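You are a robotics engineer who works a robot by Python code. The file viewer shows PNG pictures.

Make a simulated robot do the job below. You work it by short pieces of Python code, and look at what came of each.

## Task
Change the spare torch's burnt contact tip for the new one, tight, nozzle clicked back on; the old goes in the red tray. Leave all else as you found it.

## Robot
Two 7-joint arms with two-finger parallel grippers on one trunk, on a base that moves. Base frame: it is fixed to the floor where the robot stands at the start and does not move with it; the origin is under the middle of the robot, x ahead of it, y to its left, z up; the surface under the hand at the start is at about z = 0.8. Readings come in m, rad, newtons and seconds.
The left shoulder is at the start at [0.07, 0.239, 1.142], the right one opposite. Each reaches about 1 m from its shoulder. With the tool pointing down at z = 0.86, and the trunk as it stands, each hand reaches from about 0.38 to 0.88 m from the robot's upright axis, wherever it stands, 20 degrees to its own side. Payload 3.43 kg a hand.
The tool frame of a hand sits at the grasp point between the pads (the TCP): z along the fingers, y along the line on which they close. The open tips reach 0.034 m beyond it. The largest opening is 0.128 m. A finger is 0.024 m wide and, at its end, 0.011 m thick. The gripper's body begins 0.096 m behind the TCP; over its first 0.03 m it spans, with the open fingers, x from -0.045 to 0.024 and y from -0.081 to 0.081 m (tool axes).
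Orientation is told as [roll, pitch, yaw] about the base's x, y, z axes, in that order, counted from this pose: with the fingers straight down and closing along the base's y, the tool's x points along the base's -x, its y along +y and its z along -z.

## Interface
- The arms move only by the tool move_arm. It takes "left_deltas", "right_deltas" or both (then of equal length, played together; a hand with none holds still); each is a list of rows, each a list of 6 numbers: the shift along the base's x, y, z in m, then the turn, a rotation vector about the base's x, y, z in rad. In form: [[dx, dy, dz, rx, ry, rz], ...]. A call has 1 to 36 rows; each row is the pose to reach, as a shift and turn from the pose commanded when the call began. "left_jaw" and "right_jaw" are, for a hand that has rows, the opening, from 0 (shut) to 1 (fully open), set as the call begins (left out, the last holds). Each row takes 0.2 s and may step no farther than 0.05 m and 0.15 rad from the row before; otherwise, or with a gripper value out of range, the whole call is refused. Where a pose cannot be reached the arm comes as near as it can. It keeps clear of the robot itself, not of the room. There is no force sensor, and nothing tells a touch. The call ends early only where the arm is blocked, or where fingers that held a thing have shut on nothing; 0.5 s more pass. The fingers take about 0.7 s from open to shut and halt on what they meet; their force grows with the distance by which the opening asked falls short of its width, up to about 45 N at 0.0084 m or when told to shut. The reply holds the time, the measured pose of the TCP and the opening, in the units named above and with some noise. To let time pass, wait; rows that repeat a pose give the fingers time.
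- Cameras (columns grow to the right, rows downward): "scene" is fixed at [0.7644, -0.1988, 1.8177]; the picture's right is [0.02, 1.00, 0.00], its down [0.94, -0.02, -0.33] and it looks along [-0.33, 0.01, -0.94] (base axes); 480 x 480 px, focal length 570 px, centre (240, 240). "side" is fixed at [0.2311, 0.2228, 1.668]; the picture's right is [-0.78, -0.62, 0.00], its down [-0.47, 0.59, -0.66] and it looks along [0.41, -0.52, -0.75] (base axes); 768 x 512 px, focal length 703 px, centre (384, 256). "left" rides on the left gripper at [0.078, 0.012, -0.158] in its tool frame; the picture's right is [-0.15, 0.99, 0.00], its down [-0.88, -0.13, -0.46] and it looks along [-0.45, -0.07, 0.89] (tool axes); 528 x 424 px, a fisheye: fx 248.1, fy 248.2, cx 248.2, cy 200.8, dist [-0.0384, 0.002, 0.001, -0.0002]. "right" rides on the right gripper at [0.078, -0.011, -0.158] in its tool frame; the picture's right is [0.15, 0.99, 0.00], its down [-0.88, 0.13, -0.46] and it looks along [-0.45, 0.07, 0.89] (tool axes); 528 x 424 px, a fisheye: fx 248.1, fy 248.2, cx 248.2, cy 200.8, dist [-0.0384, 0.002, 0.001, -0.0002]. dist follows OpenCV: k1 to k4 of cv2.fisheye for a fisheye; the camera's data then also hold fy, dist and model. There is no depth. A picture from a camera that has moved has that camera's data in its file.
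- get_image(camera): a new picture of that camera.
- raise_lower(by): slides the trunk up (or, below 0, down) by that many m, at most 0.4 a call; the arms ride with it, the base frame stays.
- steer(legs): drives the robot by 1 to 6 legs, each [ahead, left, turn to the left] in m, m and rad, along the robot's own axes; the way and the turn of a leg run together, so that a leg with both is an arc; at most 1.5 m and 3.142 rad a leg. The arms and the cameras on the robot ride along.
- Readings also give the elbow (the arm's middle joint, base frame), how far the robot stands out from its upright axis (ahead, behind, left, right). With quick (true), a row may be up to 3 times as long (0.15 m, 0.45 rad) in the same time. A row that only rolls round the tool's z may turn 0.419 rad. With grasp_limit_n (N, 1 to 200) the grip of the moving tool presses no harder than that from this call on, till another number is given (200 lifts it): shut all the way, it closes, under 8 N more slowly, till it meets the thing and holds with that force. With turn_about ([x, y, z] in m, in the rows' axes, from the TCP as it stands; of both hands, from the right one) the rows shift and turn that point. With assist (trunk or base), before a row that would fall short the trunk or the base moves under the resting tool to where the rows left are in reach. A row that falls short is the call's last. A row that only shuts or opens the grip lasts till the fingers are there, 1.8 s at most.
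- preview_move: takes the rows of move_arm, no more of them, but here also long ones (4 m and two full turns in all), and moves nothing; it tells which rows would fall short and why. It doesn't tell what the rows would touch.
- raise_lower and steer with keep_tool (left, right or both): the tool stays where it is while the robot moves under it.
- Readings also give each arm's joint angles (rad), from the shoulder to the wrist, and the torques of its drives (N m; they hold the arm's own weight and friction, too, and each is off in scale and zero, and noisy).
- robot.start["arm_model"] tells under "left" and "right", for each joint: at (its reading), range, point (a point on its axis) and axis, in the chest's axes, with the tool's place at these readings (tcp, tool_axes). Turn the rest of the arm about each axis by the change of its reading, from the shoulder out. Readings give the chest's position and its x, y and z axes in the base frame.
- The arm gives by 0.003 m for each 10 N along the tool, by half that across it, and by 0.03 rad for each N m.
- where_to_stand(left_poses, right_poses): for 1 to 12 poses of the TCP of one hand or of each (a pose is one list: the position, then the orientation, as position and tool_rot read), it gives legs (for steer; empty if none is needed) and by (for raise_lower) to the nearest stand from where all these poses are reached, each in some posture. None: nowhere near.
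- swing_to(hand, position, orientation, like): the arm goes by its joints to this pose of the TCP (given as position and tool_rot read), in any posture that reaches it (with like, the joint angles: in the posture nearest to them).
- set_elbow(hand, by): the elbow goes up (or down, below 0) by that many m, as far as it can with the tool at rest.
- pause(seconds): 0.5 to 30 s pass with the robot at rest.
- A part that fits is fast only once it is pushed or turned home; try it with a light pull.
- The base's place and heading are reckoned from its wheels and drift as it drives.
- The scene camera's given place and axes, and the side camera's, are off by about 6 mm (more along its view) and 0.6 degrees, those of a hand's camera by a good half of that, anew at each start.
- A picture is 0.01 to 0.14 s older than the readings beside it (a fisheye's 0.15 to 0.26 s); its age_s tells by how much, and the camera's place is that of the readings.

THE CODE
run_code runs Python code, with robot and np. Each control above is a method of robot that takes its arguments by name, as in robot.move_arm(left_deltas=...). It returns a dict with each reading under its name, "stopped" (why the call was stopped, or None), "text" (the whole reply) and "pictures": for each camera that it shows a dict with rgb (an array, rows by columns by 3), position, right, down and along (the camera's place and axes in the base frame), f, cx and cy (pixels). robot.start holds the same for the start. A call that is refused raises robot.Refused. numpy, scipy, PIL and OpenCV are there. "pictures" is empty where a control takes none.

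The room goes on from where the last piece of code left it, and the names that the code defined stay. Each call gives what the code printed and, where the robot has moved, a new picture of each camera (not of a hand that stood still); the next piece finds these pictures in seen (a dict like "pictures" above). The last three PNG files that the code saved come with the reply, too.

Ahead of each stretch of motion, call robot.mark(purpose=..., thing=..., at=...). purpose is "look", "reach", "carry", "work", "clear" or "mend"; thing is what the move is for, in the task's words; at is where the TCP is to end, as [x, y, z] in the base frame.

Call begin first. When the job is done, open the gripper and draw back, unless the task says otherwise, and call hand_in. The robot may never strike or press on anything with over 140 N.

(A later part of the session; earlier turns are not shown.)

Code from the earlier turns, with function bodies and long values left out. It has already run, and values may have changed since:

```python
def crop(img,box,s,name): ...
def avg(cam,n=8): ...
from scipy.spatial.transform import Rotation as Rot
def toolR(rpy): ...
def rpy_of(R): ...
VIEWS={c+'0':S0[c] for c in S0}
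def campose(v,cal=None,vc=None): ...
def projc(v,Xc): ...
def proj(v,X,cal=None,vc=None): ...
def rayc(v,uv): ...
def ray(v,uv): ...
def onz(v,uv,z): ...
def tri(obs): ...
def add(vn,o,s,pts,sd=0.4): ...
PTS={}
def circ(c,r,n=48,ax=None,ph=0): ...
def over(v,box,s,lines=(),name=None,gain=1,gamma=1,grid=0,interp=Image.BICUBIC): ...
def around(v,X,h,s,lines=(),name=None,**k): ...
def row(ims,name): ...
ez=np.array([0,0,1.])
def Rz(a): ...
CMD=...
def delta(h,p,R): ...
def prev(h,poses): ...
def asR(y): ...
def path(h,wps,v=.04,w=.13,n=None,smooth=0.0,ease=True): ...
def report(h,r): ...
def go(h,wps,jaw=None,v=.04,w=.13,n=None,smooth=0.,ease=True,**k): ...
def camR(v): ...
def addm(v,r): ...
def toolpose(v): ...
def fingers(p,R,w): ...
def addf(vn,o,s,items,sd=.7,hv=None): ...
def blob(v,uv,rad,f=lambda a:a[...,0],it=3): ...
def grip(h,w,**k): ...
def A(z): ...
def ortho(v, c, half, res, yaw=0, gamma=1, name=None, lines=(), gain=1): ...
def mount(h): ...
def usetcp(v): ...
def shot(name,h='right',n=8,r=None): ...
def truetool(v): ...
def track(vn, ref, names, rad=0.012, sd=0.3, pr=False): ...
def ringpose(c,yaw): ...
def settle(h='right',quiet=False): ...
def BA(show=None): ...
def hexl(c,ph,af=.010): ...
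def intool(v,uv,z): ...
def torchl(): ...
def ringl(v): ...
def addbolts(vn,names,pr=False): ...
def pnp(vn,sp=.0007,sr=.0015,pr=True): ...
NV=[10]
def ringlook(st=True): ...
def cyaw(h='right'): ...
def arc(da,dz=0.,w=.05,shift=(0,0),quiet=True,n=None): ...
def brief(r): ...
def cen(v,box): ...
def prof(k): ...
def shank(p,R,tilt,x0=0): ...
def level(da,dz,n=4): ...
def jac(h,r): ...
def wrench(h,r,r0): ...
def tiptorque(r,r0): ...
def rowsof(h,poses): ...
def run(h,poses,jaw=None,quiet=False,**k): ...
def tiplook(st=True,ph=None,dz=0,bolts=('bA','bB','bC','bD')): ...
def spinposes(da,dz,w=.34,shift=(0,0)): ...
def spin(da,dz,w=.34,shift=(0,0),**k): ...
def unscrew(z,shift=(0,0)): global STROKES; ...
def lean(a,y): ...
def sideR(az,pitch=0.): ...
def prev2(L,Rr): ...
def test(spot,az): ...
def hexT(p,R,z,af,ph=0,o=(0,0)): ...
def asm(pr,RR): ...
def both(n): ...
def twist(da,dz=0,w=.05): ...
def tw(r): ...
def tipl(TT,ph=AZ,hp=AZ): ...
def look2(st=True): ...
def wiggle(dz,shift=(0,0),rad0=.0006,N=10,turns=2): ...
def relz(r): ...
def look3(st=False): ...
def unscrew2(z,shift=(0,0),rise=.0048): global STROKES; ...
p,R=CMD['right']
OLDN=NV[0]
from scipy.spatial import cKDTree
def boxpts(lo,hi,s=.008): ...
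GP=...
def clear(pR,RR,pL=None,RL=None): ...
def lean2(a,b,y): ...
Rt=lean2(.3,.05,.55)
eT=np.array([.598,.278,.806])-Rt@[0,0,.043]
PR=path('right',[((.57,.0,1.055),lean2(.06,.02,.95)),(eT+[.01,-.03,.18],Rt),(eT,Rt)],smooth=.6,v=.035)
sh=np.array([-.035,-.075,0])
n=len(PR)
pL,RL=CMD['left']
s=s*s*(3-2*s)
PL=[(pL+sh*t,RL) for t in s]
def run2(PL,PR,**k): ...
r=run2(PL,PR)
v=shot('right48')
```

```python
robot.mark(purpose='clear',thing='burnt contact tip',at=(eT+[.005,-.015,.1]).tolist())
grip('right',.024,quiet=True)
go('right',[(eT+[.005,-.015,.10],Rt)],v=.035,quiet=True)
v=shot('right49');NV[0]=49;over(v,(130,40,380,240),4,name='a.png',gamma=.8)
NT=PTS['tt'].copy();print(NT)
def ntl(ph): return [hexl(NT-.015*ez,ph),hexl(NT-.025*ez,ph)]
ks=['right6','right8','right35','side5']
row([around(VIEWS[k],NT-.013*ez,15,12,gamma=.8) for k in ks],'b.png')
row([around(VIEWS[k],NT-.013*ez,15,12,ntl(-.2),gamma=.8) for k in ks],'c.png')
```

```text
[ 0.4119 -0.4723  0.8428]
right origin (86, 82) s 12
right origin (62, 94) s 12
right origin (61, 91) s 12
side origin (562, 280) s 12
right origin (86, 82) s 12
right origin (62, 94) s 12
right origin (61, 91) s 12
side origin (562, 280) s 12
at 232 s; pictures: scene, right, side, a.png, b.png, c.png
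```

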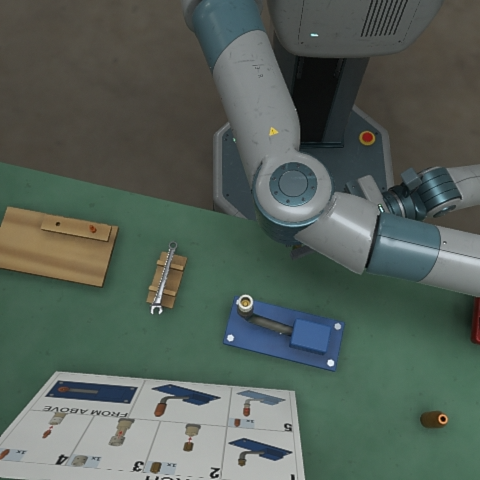

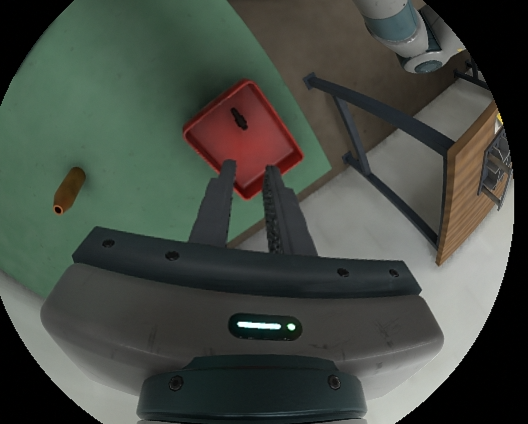

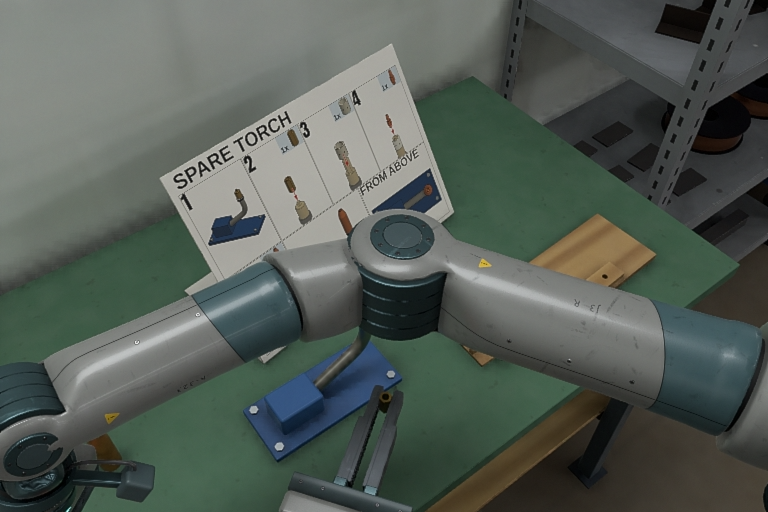

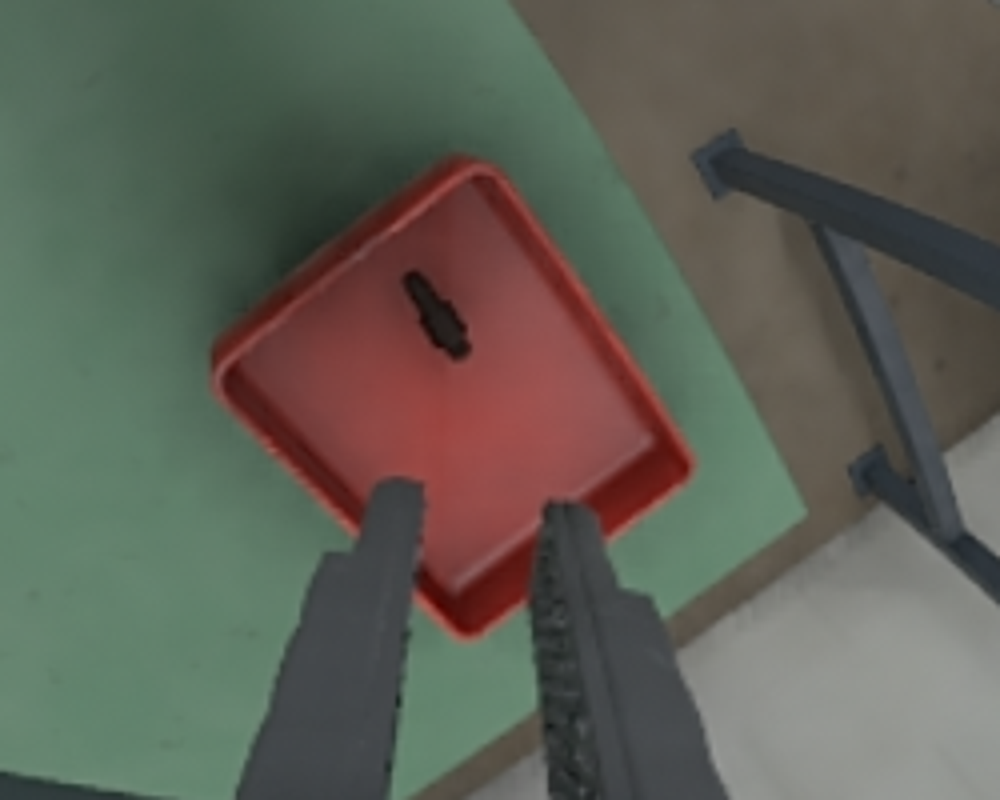

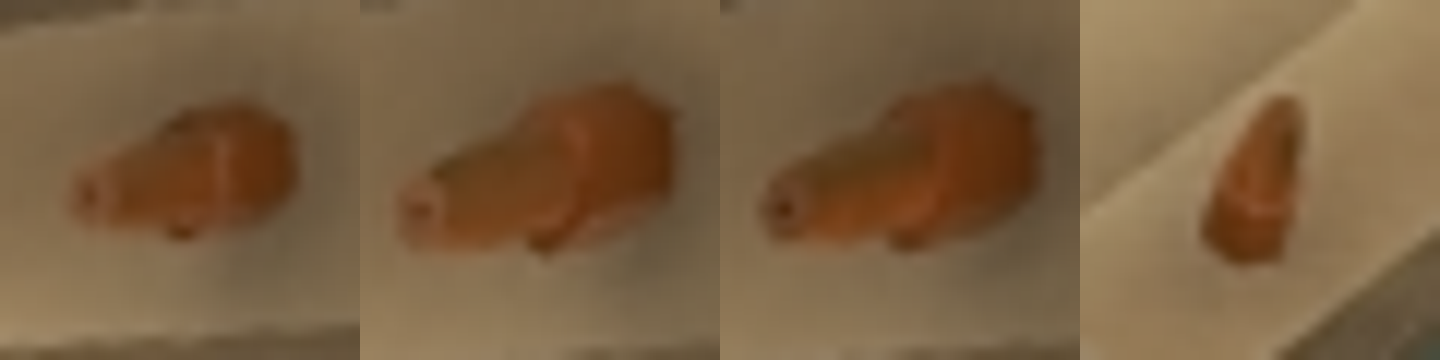

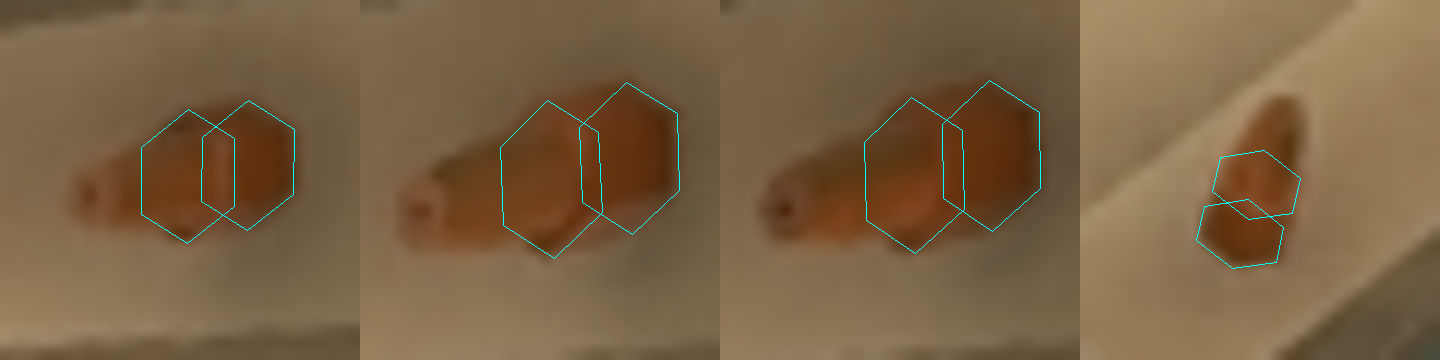

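```python
YN=-.2;hov=np.array([NT[0]+.001,NT[1]-.002,.892])
wp=[(eT+[.005,-.04,.19],Rt),((.555,-.06,1.075),lean2(.05,0,.3)),((.44,-.42,1.02),-.12),(hov+[0,0,.06],YN),(hov,YN)]
P=path('right',wp,smooth=.7);print(len(P),min(clear(*q) for q in P));t=robot.preview_move(right_deltas=rowsof('right',P))['text'];print(t)
if t.startswith('every'):
    robot.mark(purpose='reach',thing='new contact tip',at=[NT[0],NT[1],.854])
    run('right',P,jaw=.028);settle();v=shot('right50');NV[0]=50
    addbolts('right50',['hole']);track('right50','right6',['K1','K2','B2','B4'],.009,.35,True);p,R=pnp('right50')
    around(v,NT-.013*ez,28,16,ntl(-.2)+[NT]+[(x,(255,0,0)) for x in fingers(p,R,.028)],name='a.png',gamma=.8)
```

```text
25 0.06722125559582545
every row is in reach
right t 238.1 stop None pos [0.411, -0.4743, 0.8924] rot [-0.001, 0.002, -0.2] err mm [-1.9  0.   0.4] mrad [-1.  2.  0.] w 0.0278 
   q [1.515, 1.504, -1.552, 2.208, -1.597, 1.545, -2.238] tau [12.96, -0.07, 9.32, 0.94, -0.01, 0.02, 0.0] chest [0.0026, -0.0011, 1.1412]
right t 238.6 stop None pos [0.4111, -0.4742, 0.8926] rot [-0.001, 0.002, -0.2] err mm [-1.8  0.1  0.6] mrad [-1.  2.  0.] w 0.0278 
   q [1.515, 1.504, -1.55, 2.208, -1.597, 1.545, -2.238] tau [12.86, -0.08, 9.12, 0.87, -0.12, -0.11, -0.03] chest [0.0026, -0.0011, 1.1412]
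K1 [-0.2559 -1.5888  0.    ] 0.9787044
K2 lost 0.82219183
B2 lost 0.56834066
B4 [ 0.5557 -0.212   0.    ] 0.91889566
right50 3 tcp [ 0.4111 -0.4737  0.8921] d [ 0.   0.5 -0.5] rpy [-0.0003  0.0019 -0.2002] rms 0.95
right origin (223, 138) s 16
at 239 s; pictures: scene, right, left, side, a.png
```

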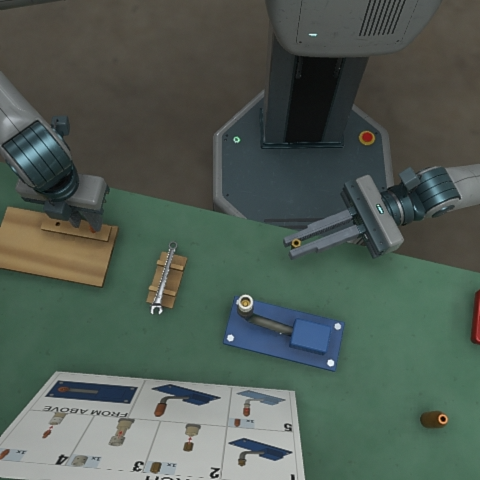

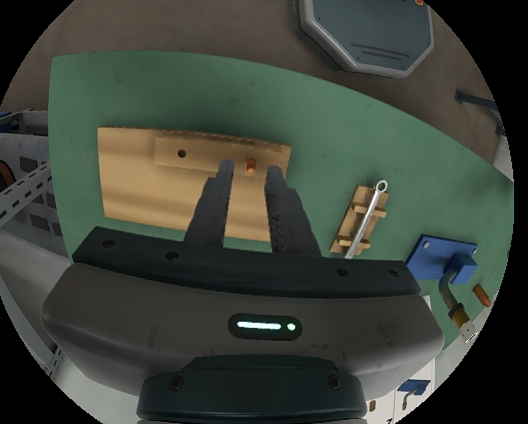

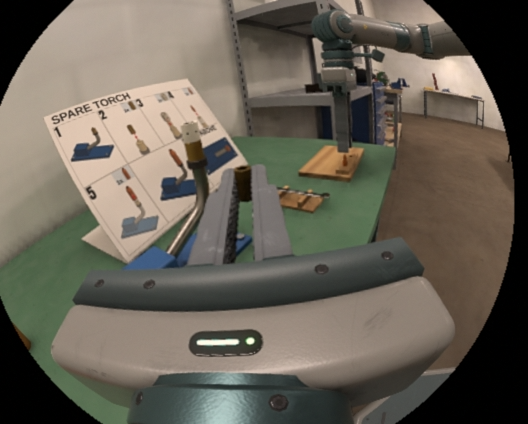

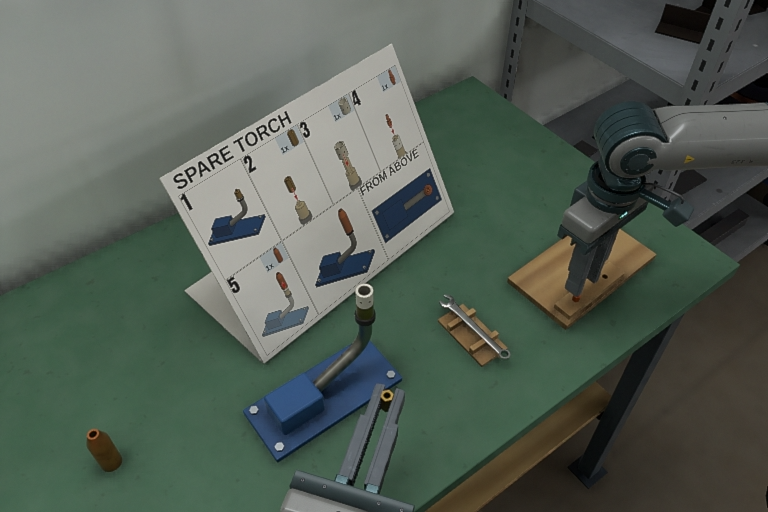

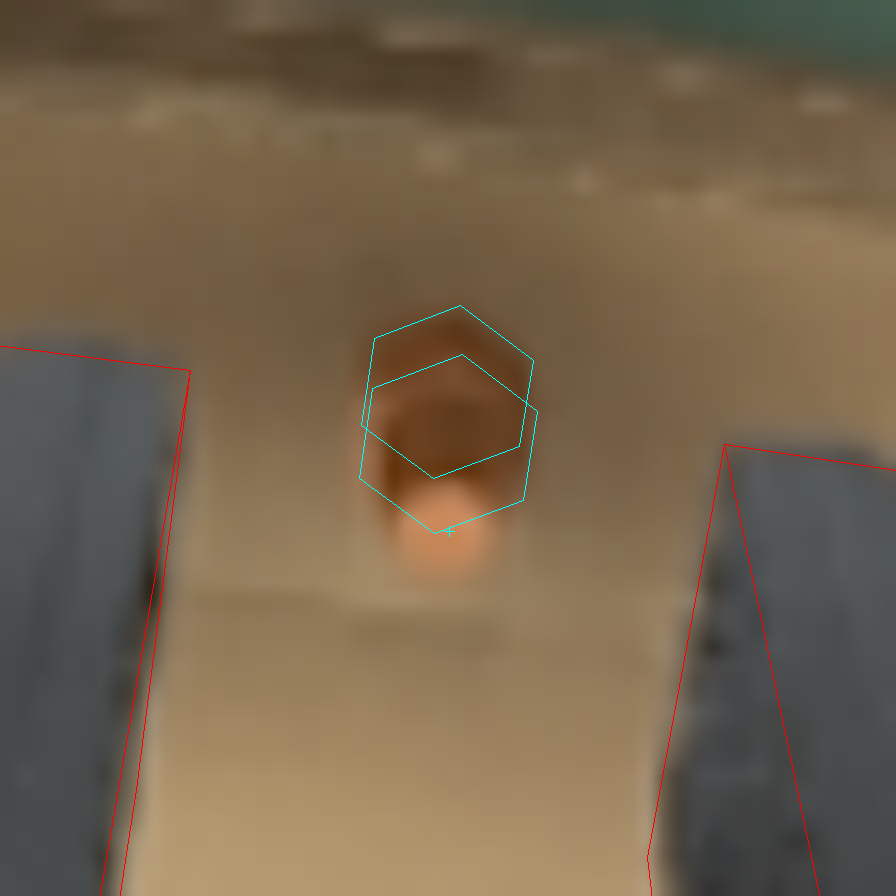

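```python
p,R=CMD['right']
go('right',[(np.array([p[0]+.0009,p[1]+.0008,.8538]),R)],v=.018,jaw=.02,quiet=True);settle()
v=shot('right51');NV[0]=51;addbolts('right51',['hole']);track('right51','right50',['K1','B4','K4','K3'],.009,.35,True);p,R=pnp('right51')
row([over(v,(228,148,273,203),14,[hexT(p,R,p[2]-.8173,.01),p+R@[0,0,p[2]-.8428]],gamma=.7),over(VIEWS['right22'],(228,148,273,203),14,gamma=.7)],'a.png')
```

```text
right t 240.5 stop None pos [0.4135, -0.4704, 0.8557] rot [-0.001, 0.002, -0.2] err mm [-0.3  3.1  1.9] mrad [-1.  2.  0.] w 0.0188 
   q [1.443, 1.491, -1.587, 2.196, -1.663, 1.463, -2.232] tau [10.77, 0.98, 7.32, 1.15, -0.02, -0.45, -0.04] chest [0.0021, -0.0008, 1.1412]
K1 [0.5192 1.8599 0.    ] 0.9911277
B4 [0.9508 2.0142 0.    ] 0.97420806
K4 lost 0.7464267
K3 lost 0.52012885
right51 3 tcp [ 0.4128 -0.472   0.856 ] d [-0.7 -1.6  0.3] rpy [-0.0014  0.0021 -0.2002] rms 0.58
at 241 s; pictures: scene, right, left, side, a.png
```

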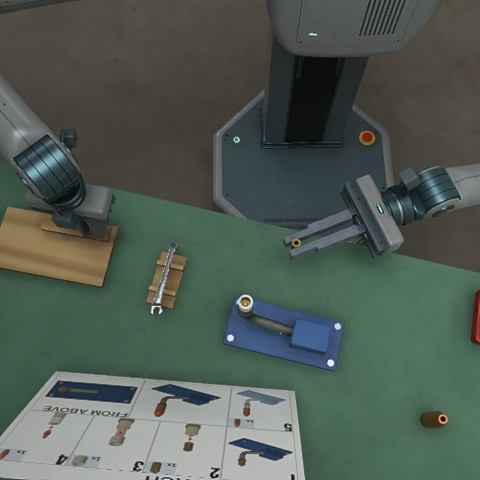

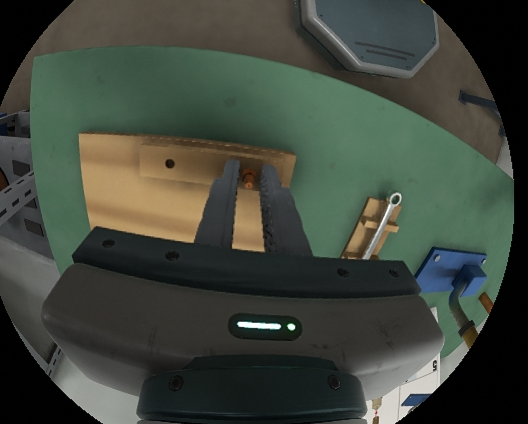

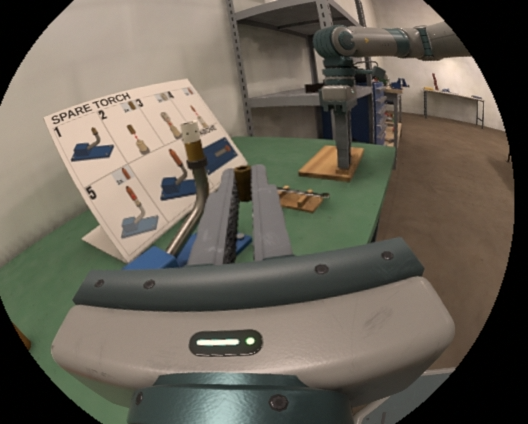

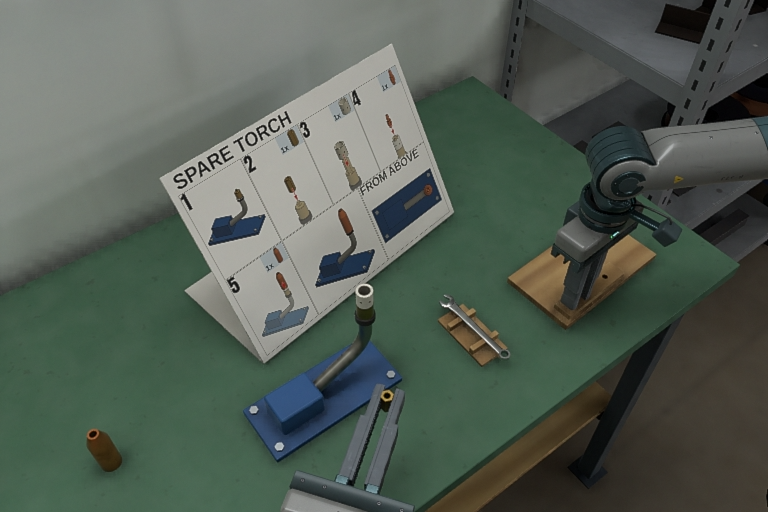

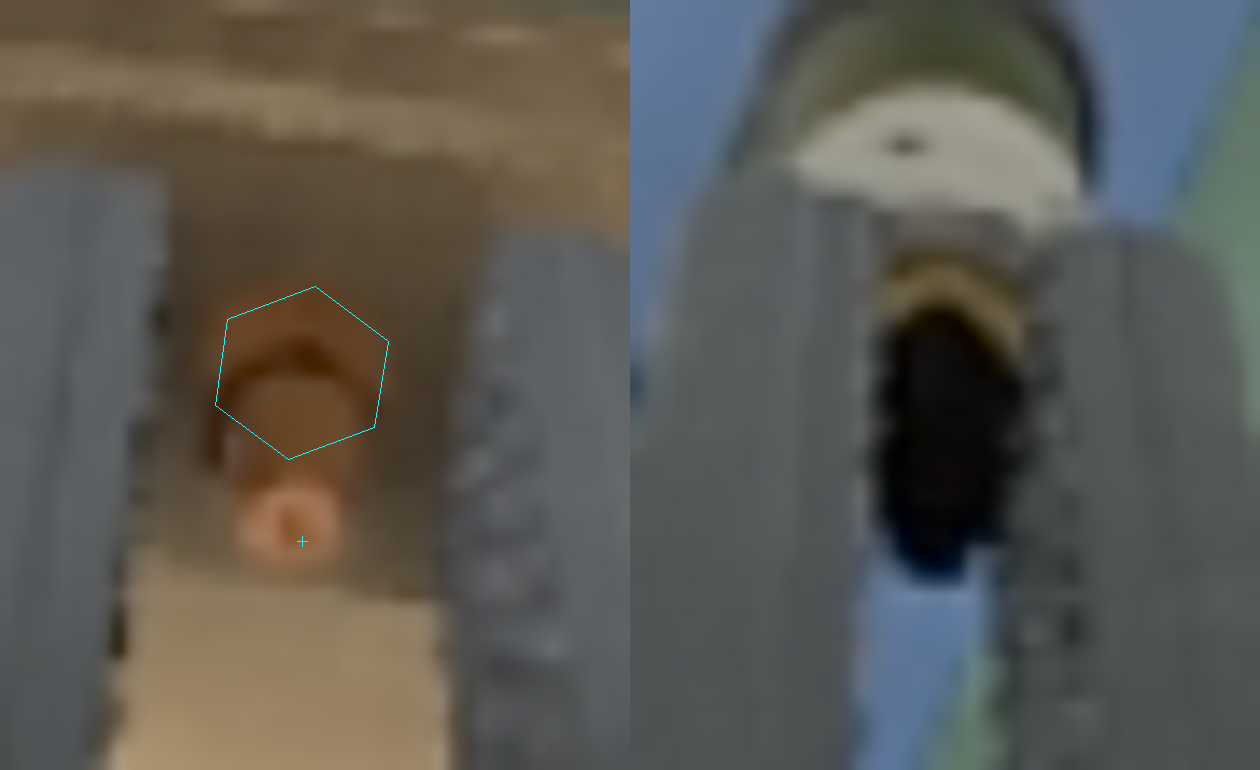

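```python
p,R=CMD['right']
run('right',[(p+[-.0007,-.0002,.0032],R)])
r=grip('right',0.0,grasp_limit_n=30)
if .0083<r['right_gripper_width']<.0103:
    HS=CMD['left'][0]+CMD['left'][1]@[.0155,0,.0195];print(HS)
    robot.mark(purpose='carry',thing='new contact tip',at=[float(HS[0]),float(HS[1]),.996])
    p,R=CMD['right']
    r=run('right',[(p+[0,0,z],R) for z in(.003,.009,.018,.035)])
v=shot('right52');NV[0]=52;s=avg('side',2)
row([over(v,(228,148,273,203),12,gamma=.7),over(VIEWS['right%d'%OLDN],(228,148,273,203),12,gamma=.7),over(s,(555,255,605,315),7,gamma=.7)],'a.png')
```

```text
right t 241.0 stop None pos [0.4136, -0.4704, 0.8558] rot [0.0, 0.004, -0.199] err mm [ 0.5  3.3 -1.2] mrad [1. 4. 1.] w 0.0188 
   q [1.445, 1.491, -1.587, 2.196, -1.662, 1.464, -2.232] tau [13.37, 0.78, 9.04, 0.98, -0.1, -0.22, -0.01] chest [0.0026, -0.0011, 1.1411]
right t 241.8 stop None pos [0.4126, -0.4708, 0.858] rot [0.002, 0.002, -0.198] err mm [-0.5  2.9  1. ] mrad [2. 2. 2.] w 0.0089 
   q [1.445, 1.494, -1.583, 2.201, -1.66, 1.464, -2.232] tau [13.45, 1.49, 9.04, 1.3, -0.16, -0.29, -0.01] chest [0.0027, -0.0012, 1.1412]
[ 0.4872 -0.1057  0.9527]
right t 243.3 stop None pos [0.4115, -0.4719, 0.8919] rot [0.003, 0.002, -0.198] err mm [-1.6  1.8 -0.1] mrad [3. 1. 2.] w 0.0089 
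   q [1.491, 1.501, -1.524, 2.208, -1.595, 1.545, -2.238] tau [13.13, 0.24, 9.12, 0.38, -0.08, 0.0, 0.01] chest [0.0027, -0.0012, 1.1412]
at 243 s; pictures: scene, right, left, side, a.png
```

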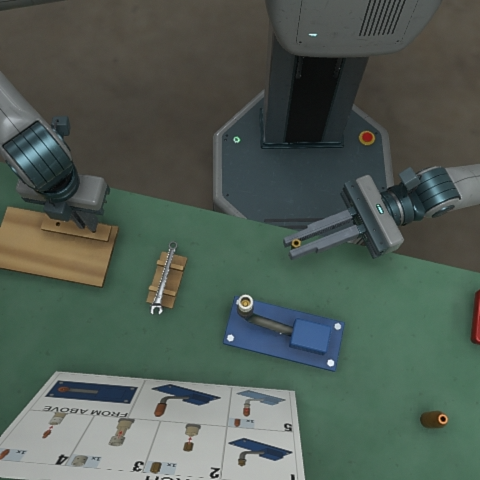

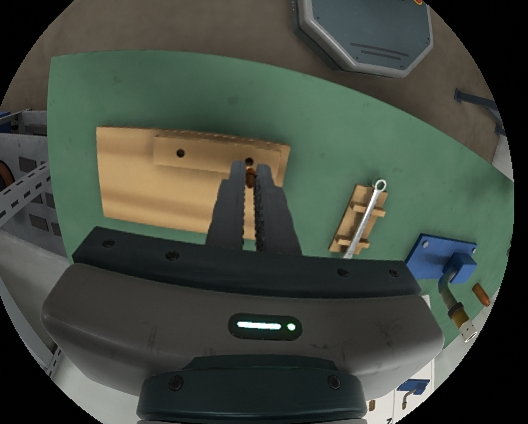

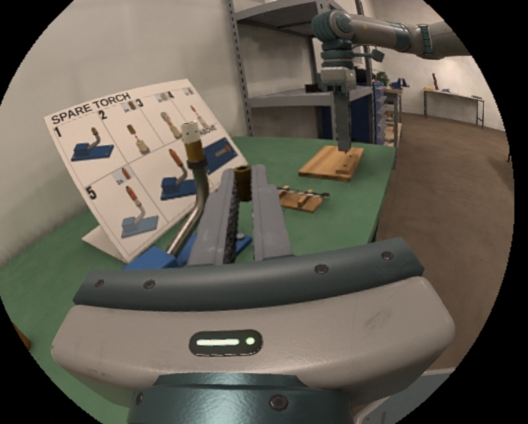

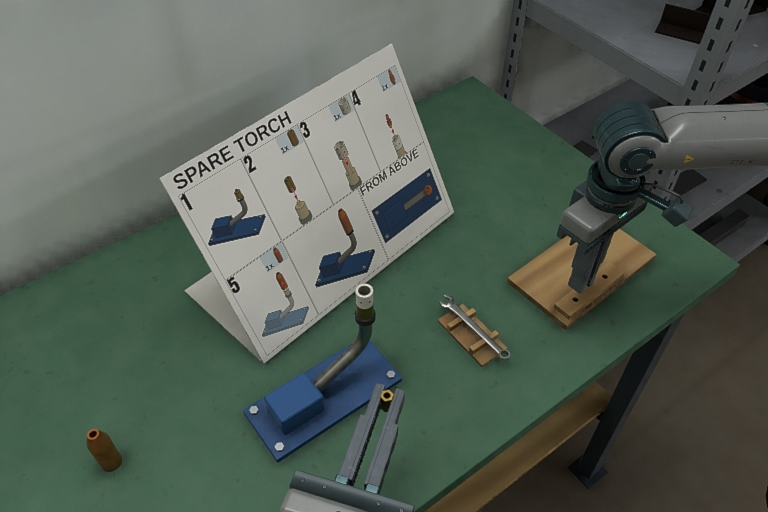

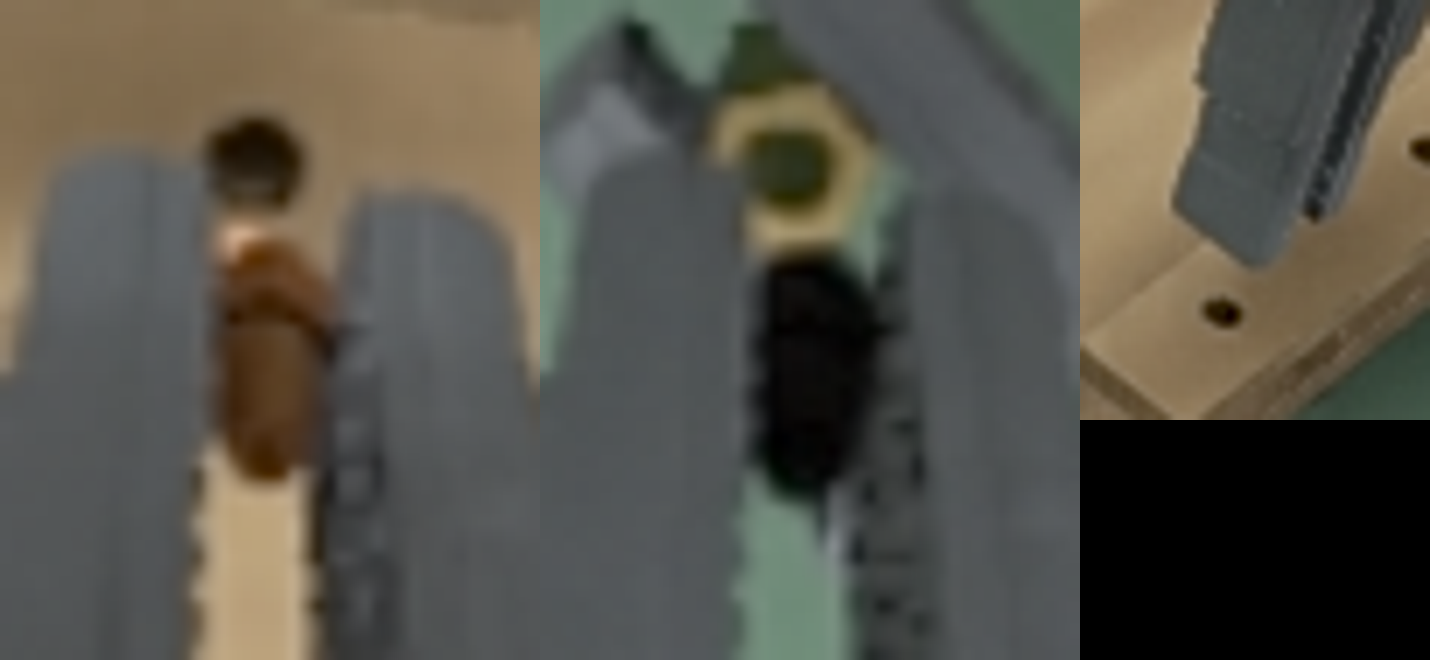

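```python
YH=.37;hov=np.array([.4872+.0005,-.1057-.0015,1.009]);p,R=CMD['right']
P=path('right',[(p+[.01,.04,.09],-.1),(hov+[-.01,-.05,.035],.3),(hov+[0,0,.02],YH),(hov,YH)],smooth=.6,v=.035);print(min(clear(*q) for q in P[:-3]))
run('right',P);settle();tw(LAST)
vl,vr,pl,RL,pr,RR=both(53);NV[0]=53;s=VIEWS['side53']=avg('side',3)
row([over(vr,(228,145,273,200),12,gamma=.7),over(vl,(212,125,272,205),10,gamma=.7)],'a.png');around(s,HS,25,12,name='b.png',gamma=.7)
```

```text
0.05370946592437751
right t 247.5 stop None pos [0.4877, -0.1052, 1.0083] rot [-0.002, 0.0, 0.367] err mm [ 0.   2.  -0.7] mrad [-2. -1. -3.] w 0.0089 
   q [1.763, 0.559, -1.499, 2.094, -1.347, 1.641, -1.96] tau [27.03, -1.02, 9.08, -0.57, -0.16, -0.18, -0.12] chest [0.0039, 0.0004, 1.1416]
right t 248.0 stop None pos [0.4877, -0.1053, 1.0082] rot [-0.002, 0.0, 0.367] err mm [ 0.   1.9 -0.8] mrad [-2. -1. -3.] w 0.0088 
   q [1.761, 0.559, -1.499, 2.094, -1.347, 1.641, -1.96] tau [27.77, -1.23, 9.36, -0.59, -0.1, -0.11, -0.08] chest [0.0039, 0.0004, 1.1416]
yaw 0.370 r [ 0.   1.9 -0.8] [-2. -1. -3.] 0.0088 l [-2.9 -1.4  2.4] [-1. -0. -2.] 0.0122 tau7 -0.08 L [10.04, 0.04, -0.83, 0.12] None
right axis in left tool [ 0.0326 -0.0038  0.0191] [-1.      0.0001  0.0012]
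side origin (360, 370) s 12
at 248 s; pictures: scene, right, left, side, a.png, b.png
```

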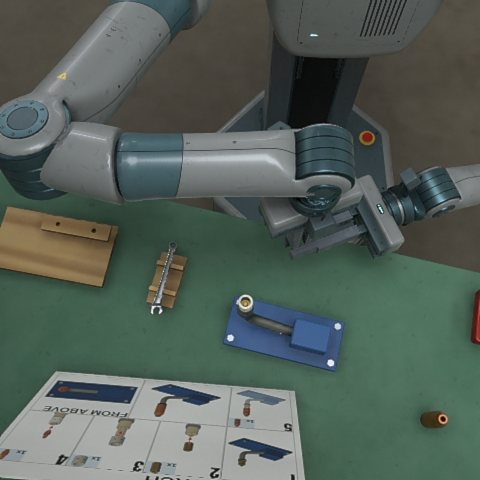

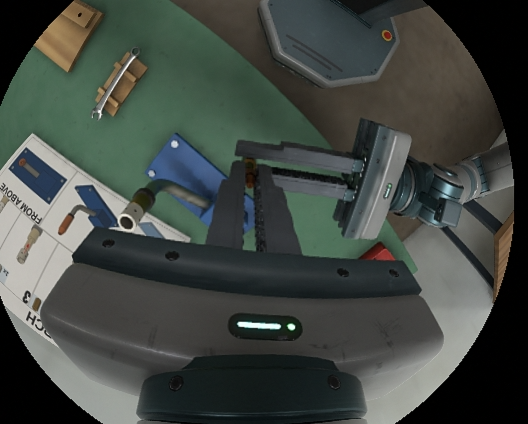

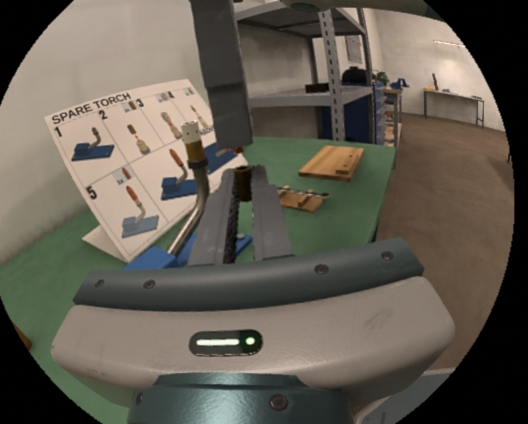

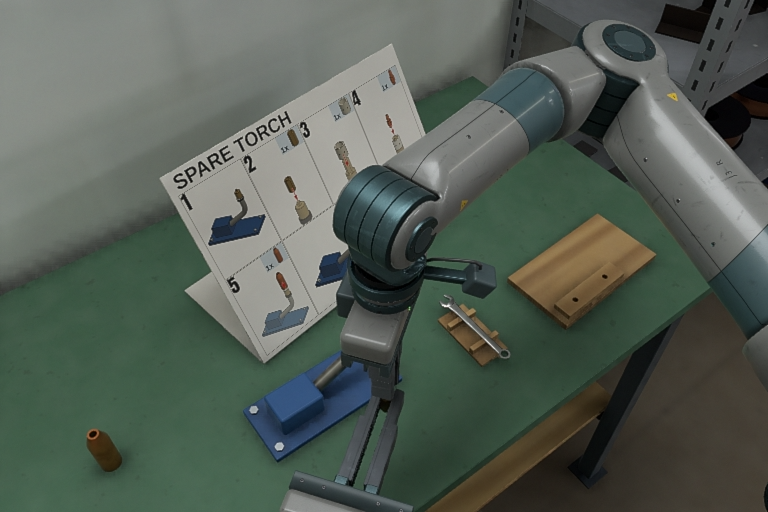

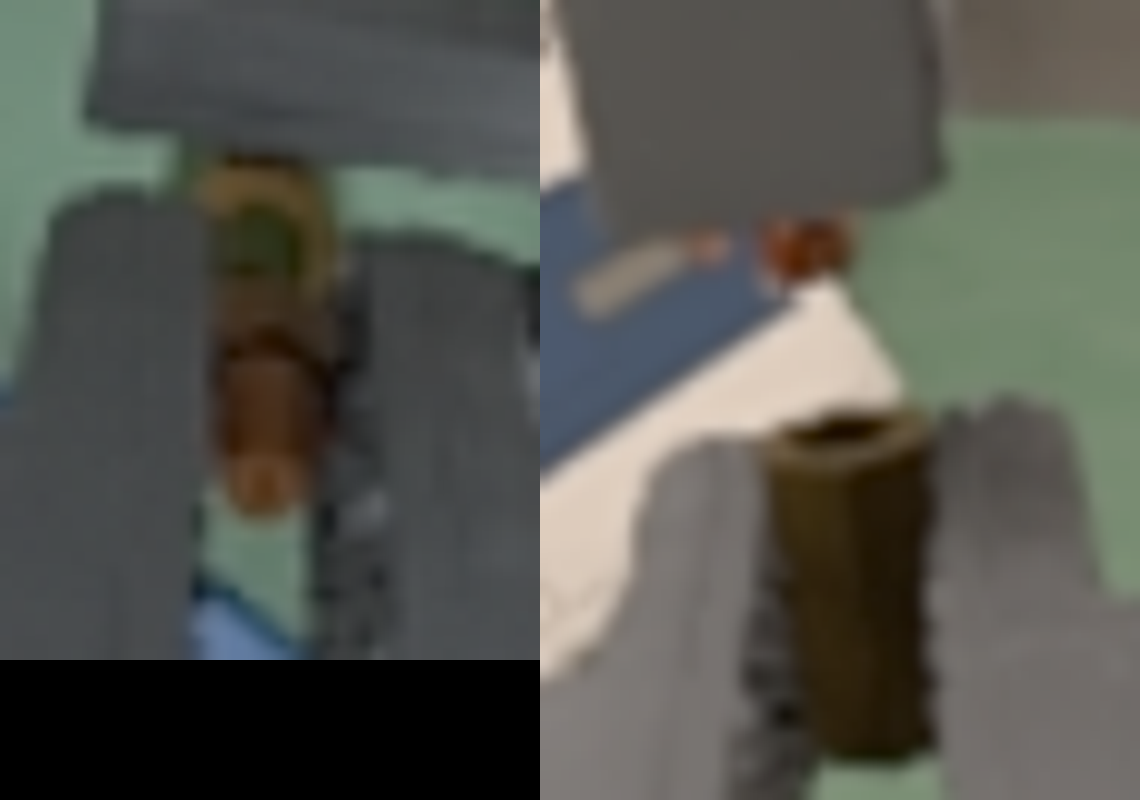

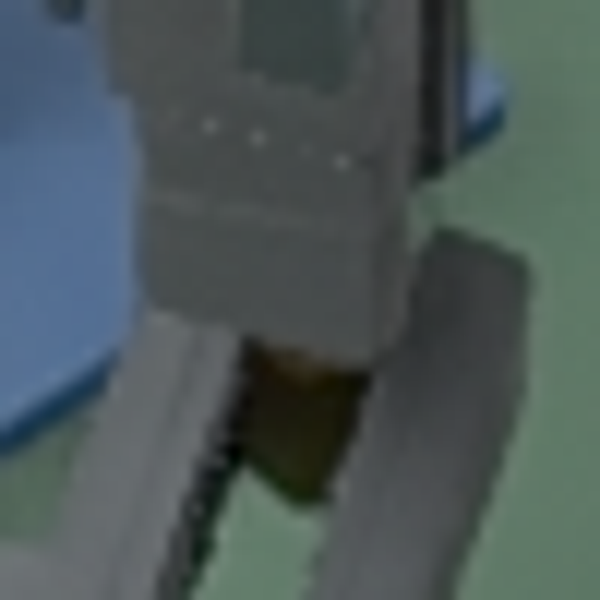

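```python
for z in(.053,.055): print('hole',intool(vr,(228+262/12,145+245/12),z))
for z in(.011,.013,.015): print('tip top',intool(vr,(228+265/12,145+484/12),z))
a=intool(vl,(212+(850-540)/10,125+43.0),.0195);b=intool(vl,(212+(812-540)/10,125+27.5),.0195);print(a,b,a-b, intool(vl,(212+(878-540)/10,125+73.0),.0195))
```

```text
hole [ 0.0036 -0.0002  0.053 ]
hole [ 0.0029 -0.0001  0.055 ]
tip top [0.0021 0.0001 0.011 ]
tip top [0.0013 0.0002 0.013 ]
tip top [0.0004 0.0003 0.015 ]
[0.0164 0.0006 0.0195] [ 0.029  -0.0003  0.0195] [-0.0126  0.0009  0.    ] [-0.0091 -0.0011  0.0195]
at 248 s; pictures: none, as the robot has not moved
```

```python
p,R=CMD['right']
go('right',[(p+R@[.0010,-.0003,.0105],R)],v=.005,quiet=True)
def look4(st=True):
    if st: settle(quiet=True)
    tw(LAST);n=NV[0]=NV[0]+1;vl=shot('left%d'%n,'left');vr=shot('right%d'%n);print('relz',relz(LAST))
    row([over(vr,(228,145,273,200),12,gamma=.6),over(vl,(212,135,272,205),10,gamma=.6)],'a.png')
look4()
```

```text
yaw 0.370 r [-1.6  1.7  0.8] [-2. -1. -3.] 0.0088 l [-2.9 -1.4  2.3] [ 0.  0. -2.] 0.0122 tau7 -0.06 L [8.98, -0.02, -0.63, 0.12] None
relz 0.059799999999999964
at 250 s; pictures: scene, right, left, side, a.png
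```

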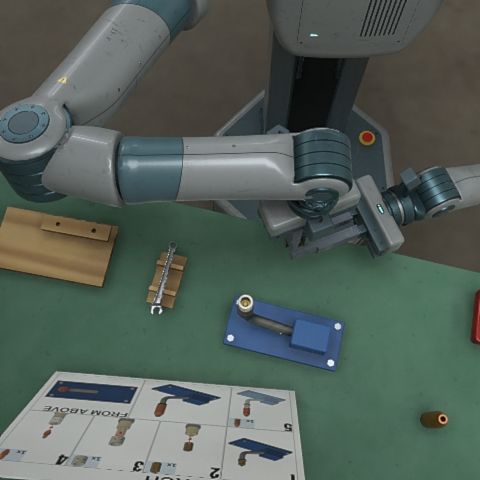

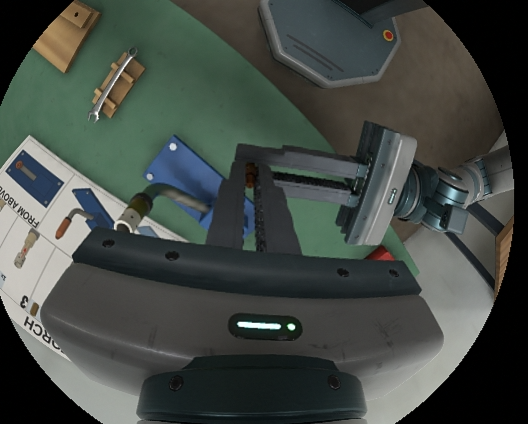

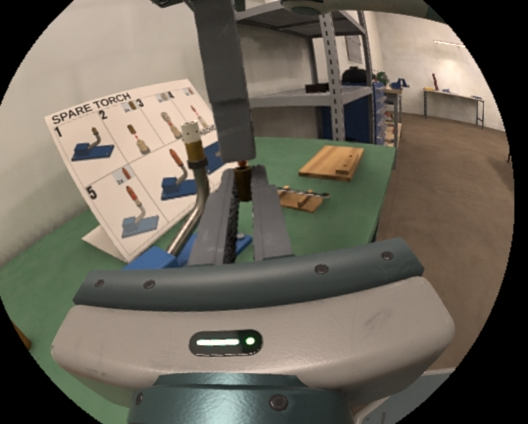

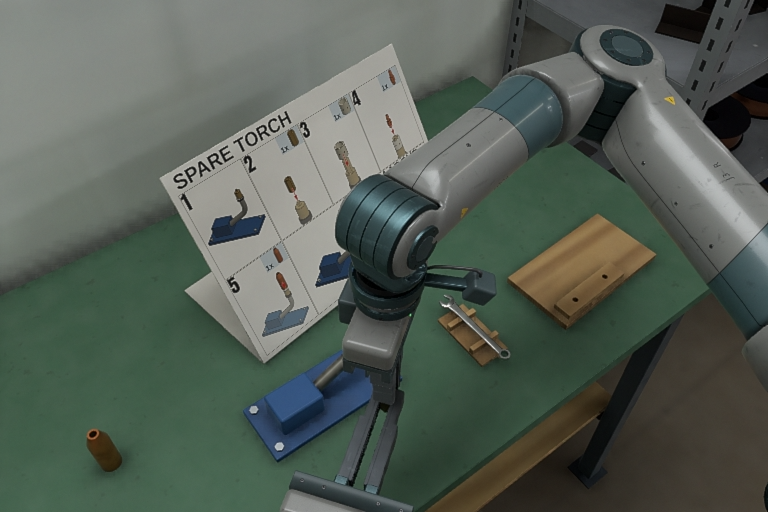

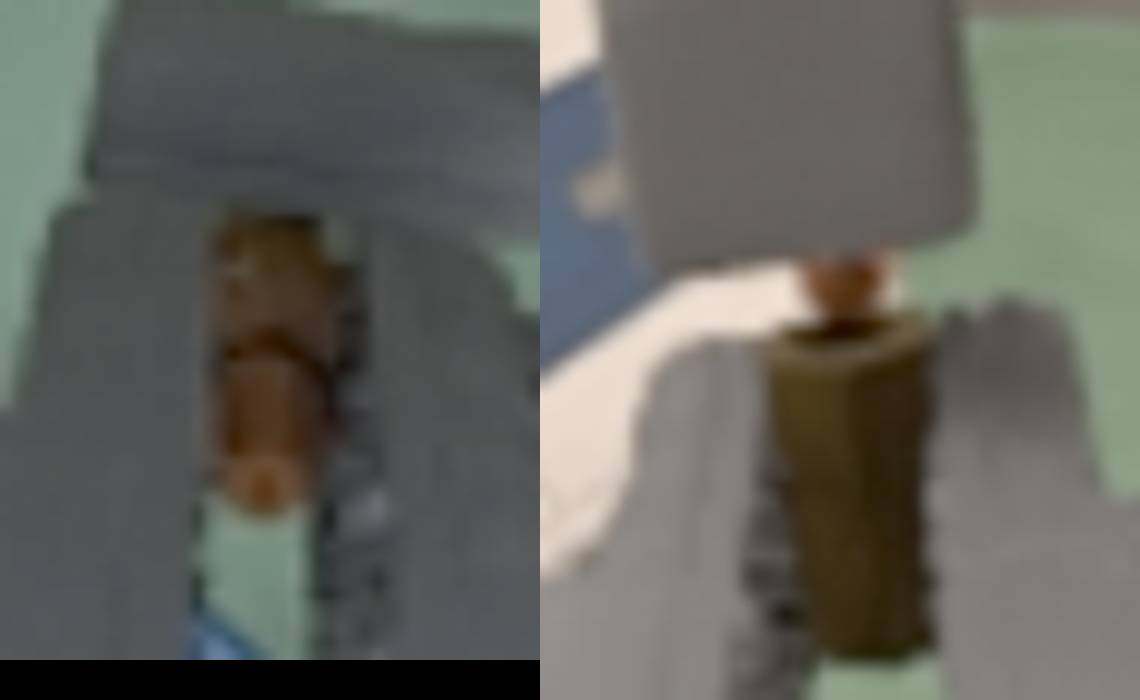

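```python
robot.mark(purpose='work',thing='new contact tip',at=[.4852,-.106,.99])
p,R=CMD['right']
go('right',[(p+[0,0,-.007],R)],v=.002,quiet=True);look4()
```

```text
yaw 0.370 r [0.1 1.1 1.5] [ 2. -2. -4.] 0.0088 l [-1.4 -1.4  1.2] [ 0. -2.  0.] 0.0122 tau7 -0.11 L [10.54, -0.37, -1.5, 0.26] None
relz 0.05459999999999998
at 252 s; pictures: scene, right, left, side, a.png
```

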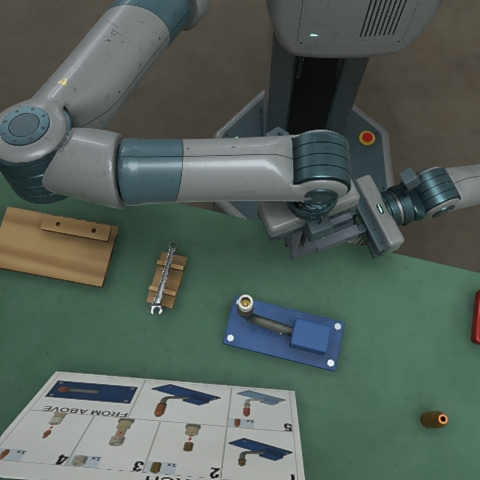

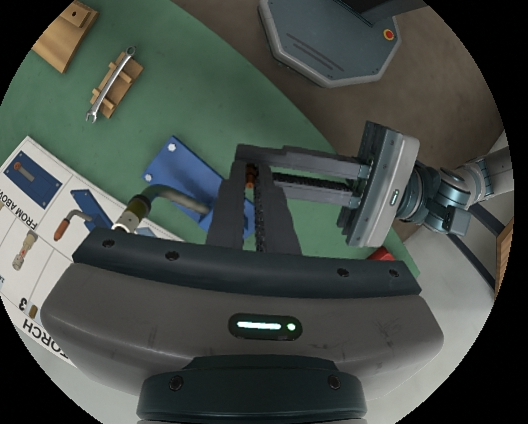

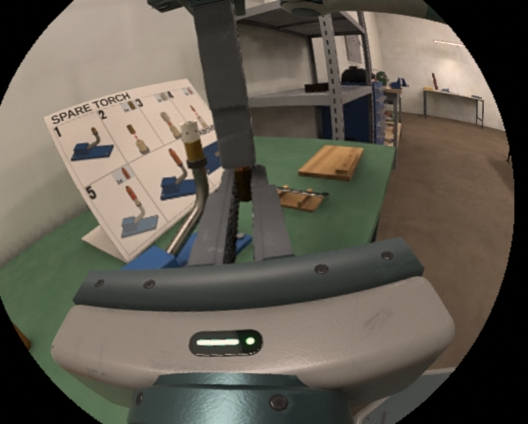

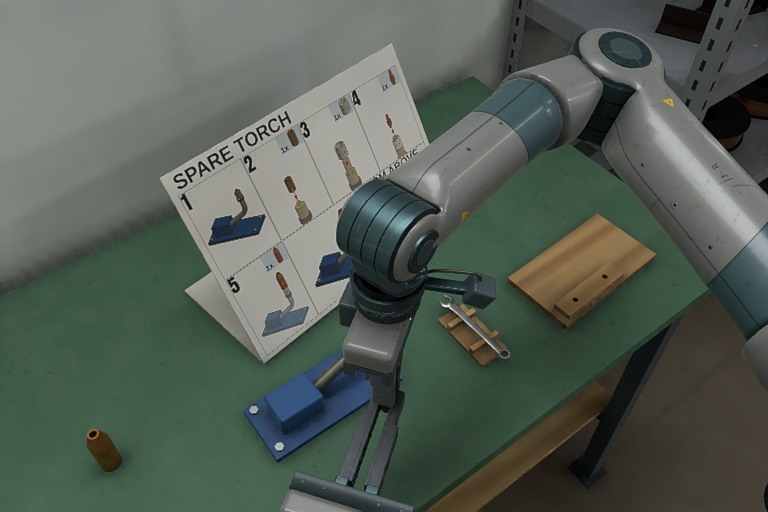

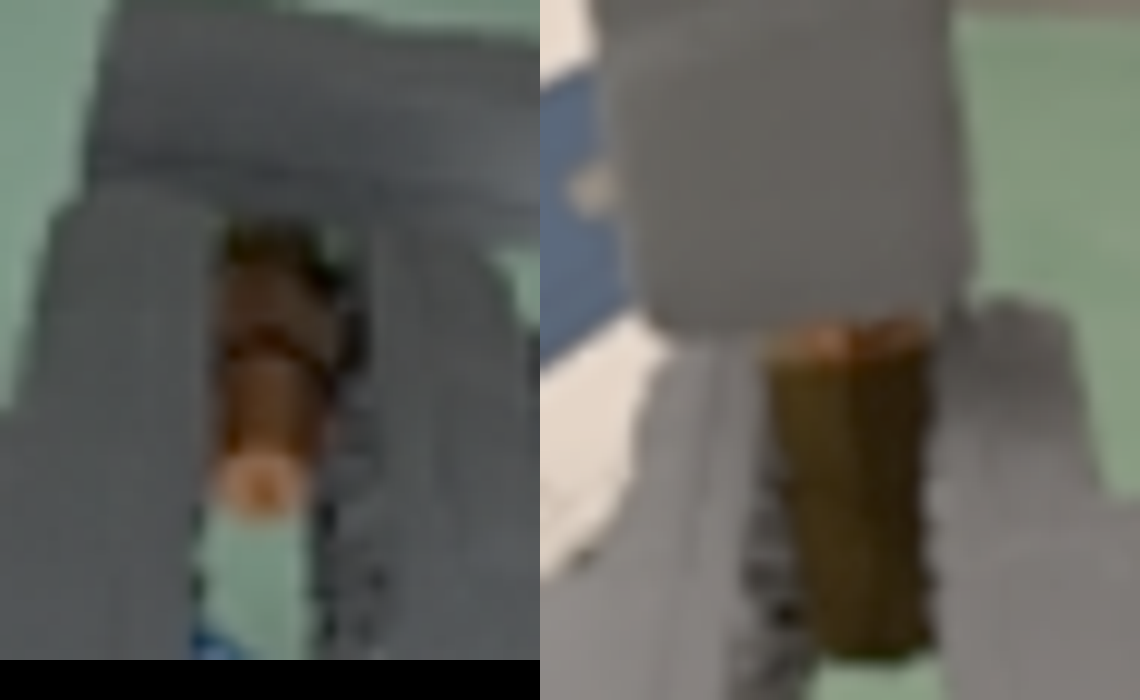

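```python
r=tw(spin(-4.65,-.0015,w=.28,quiet=True));print(relz(r),r['right_joint angles'])
p,R=CMD['right']
r=tw(run('right',[(p+[0,0,.003],R),(p+[0,0,.006],R)],quiet=True));print(relz(r));look4(False)
```

```text
yaw 2.003 r [-2.2  1.3  1.6] [0. 4. 3.] 0.0088 l [-1.  -1.4  1.1] [-0.  2.  2.] 0.0122 tau7 -0.06 L [13.01, 0.02, -2.08, 0.09] None
0.053300000000000014 [2.049, 0.525, -1.908, 2.108, -1.25, 1.299, 2.604]
yaw 2.003 r [-2.3  1.8 -1.5] [-2.  4.  1.] 0.0088 l [-0.8 -2.1  3.1] [-3. -1.  3.] 0.0122 tau7 0.0 L [7.65, -0.08, -0.42, 0.13] None
0.054200000000000026
yaw 2.003 r [-2.3  1.8 -1.5] [-2.  4.  1.] 0.0088 l [-0.8 -2.1  3.1] [-3. -1.  3.] 0.0122 tau7 0.0 L [7.65, -0.08, -0.42, 0.13] None
relz 0.054200000000000026
at 256 s; pictures: scene, right, left, side, a.png
```

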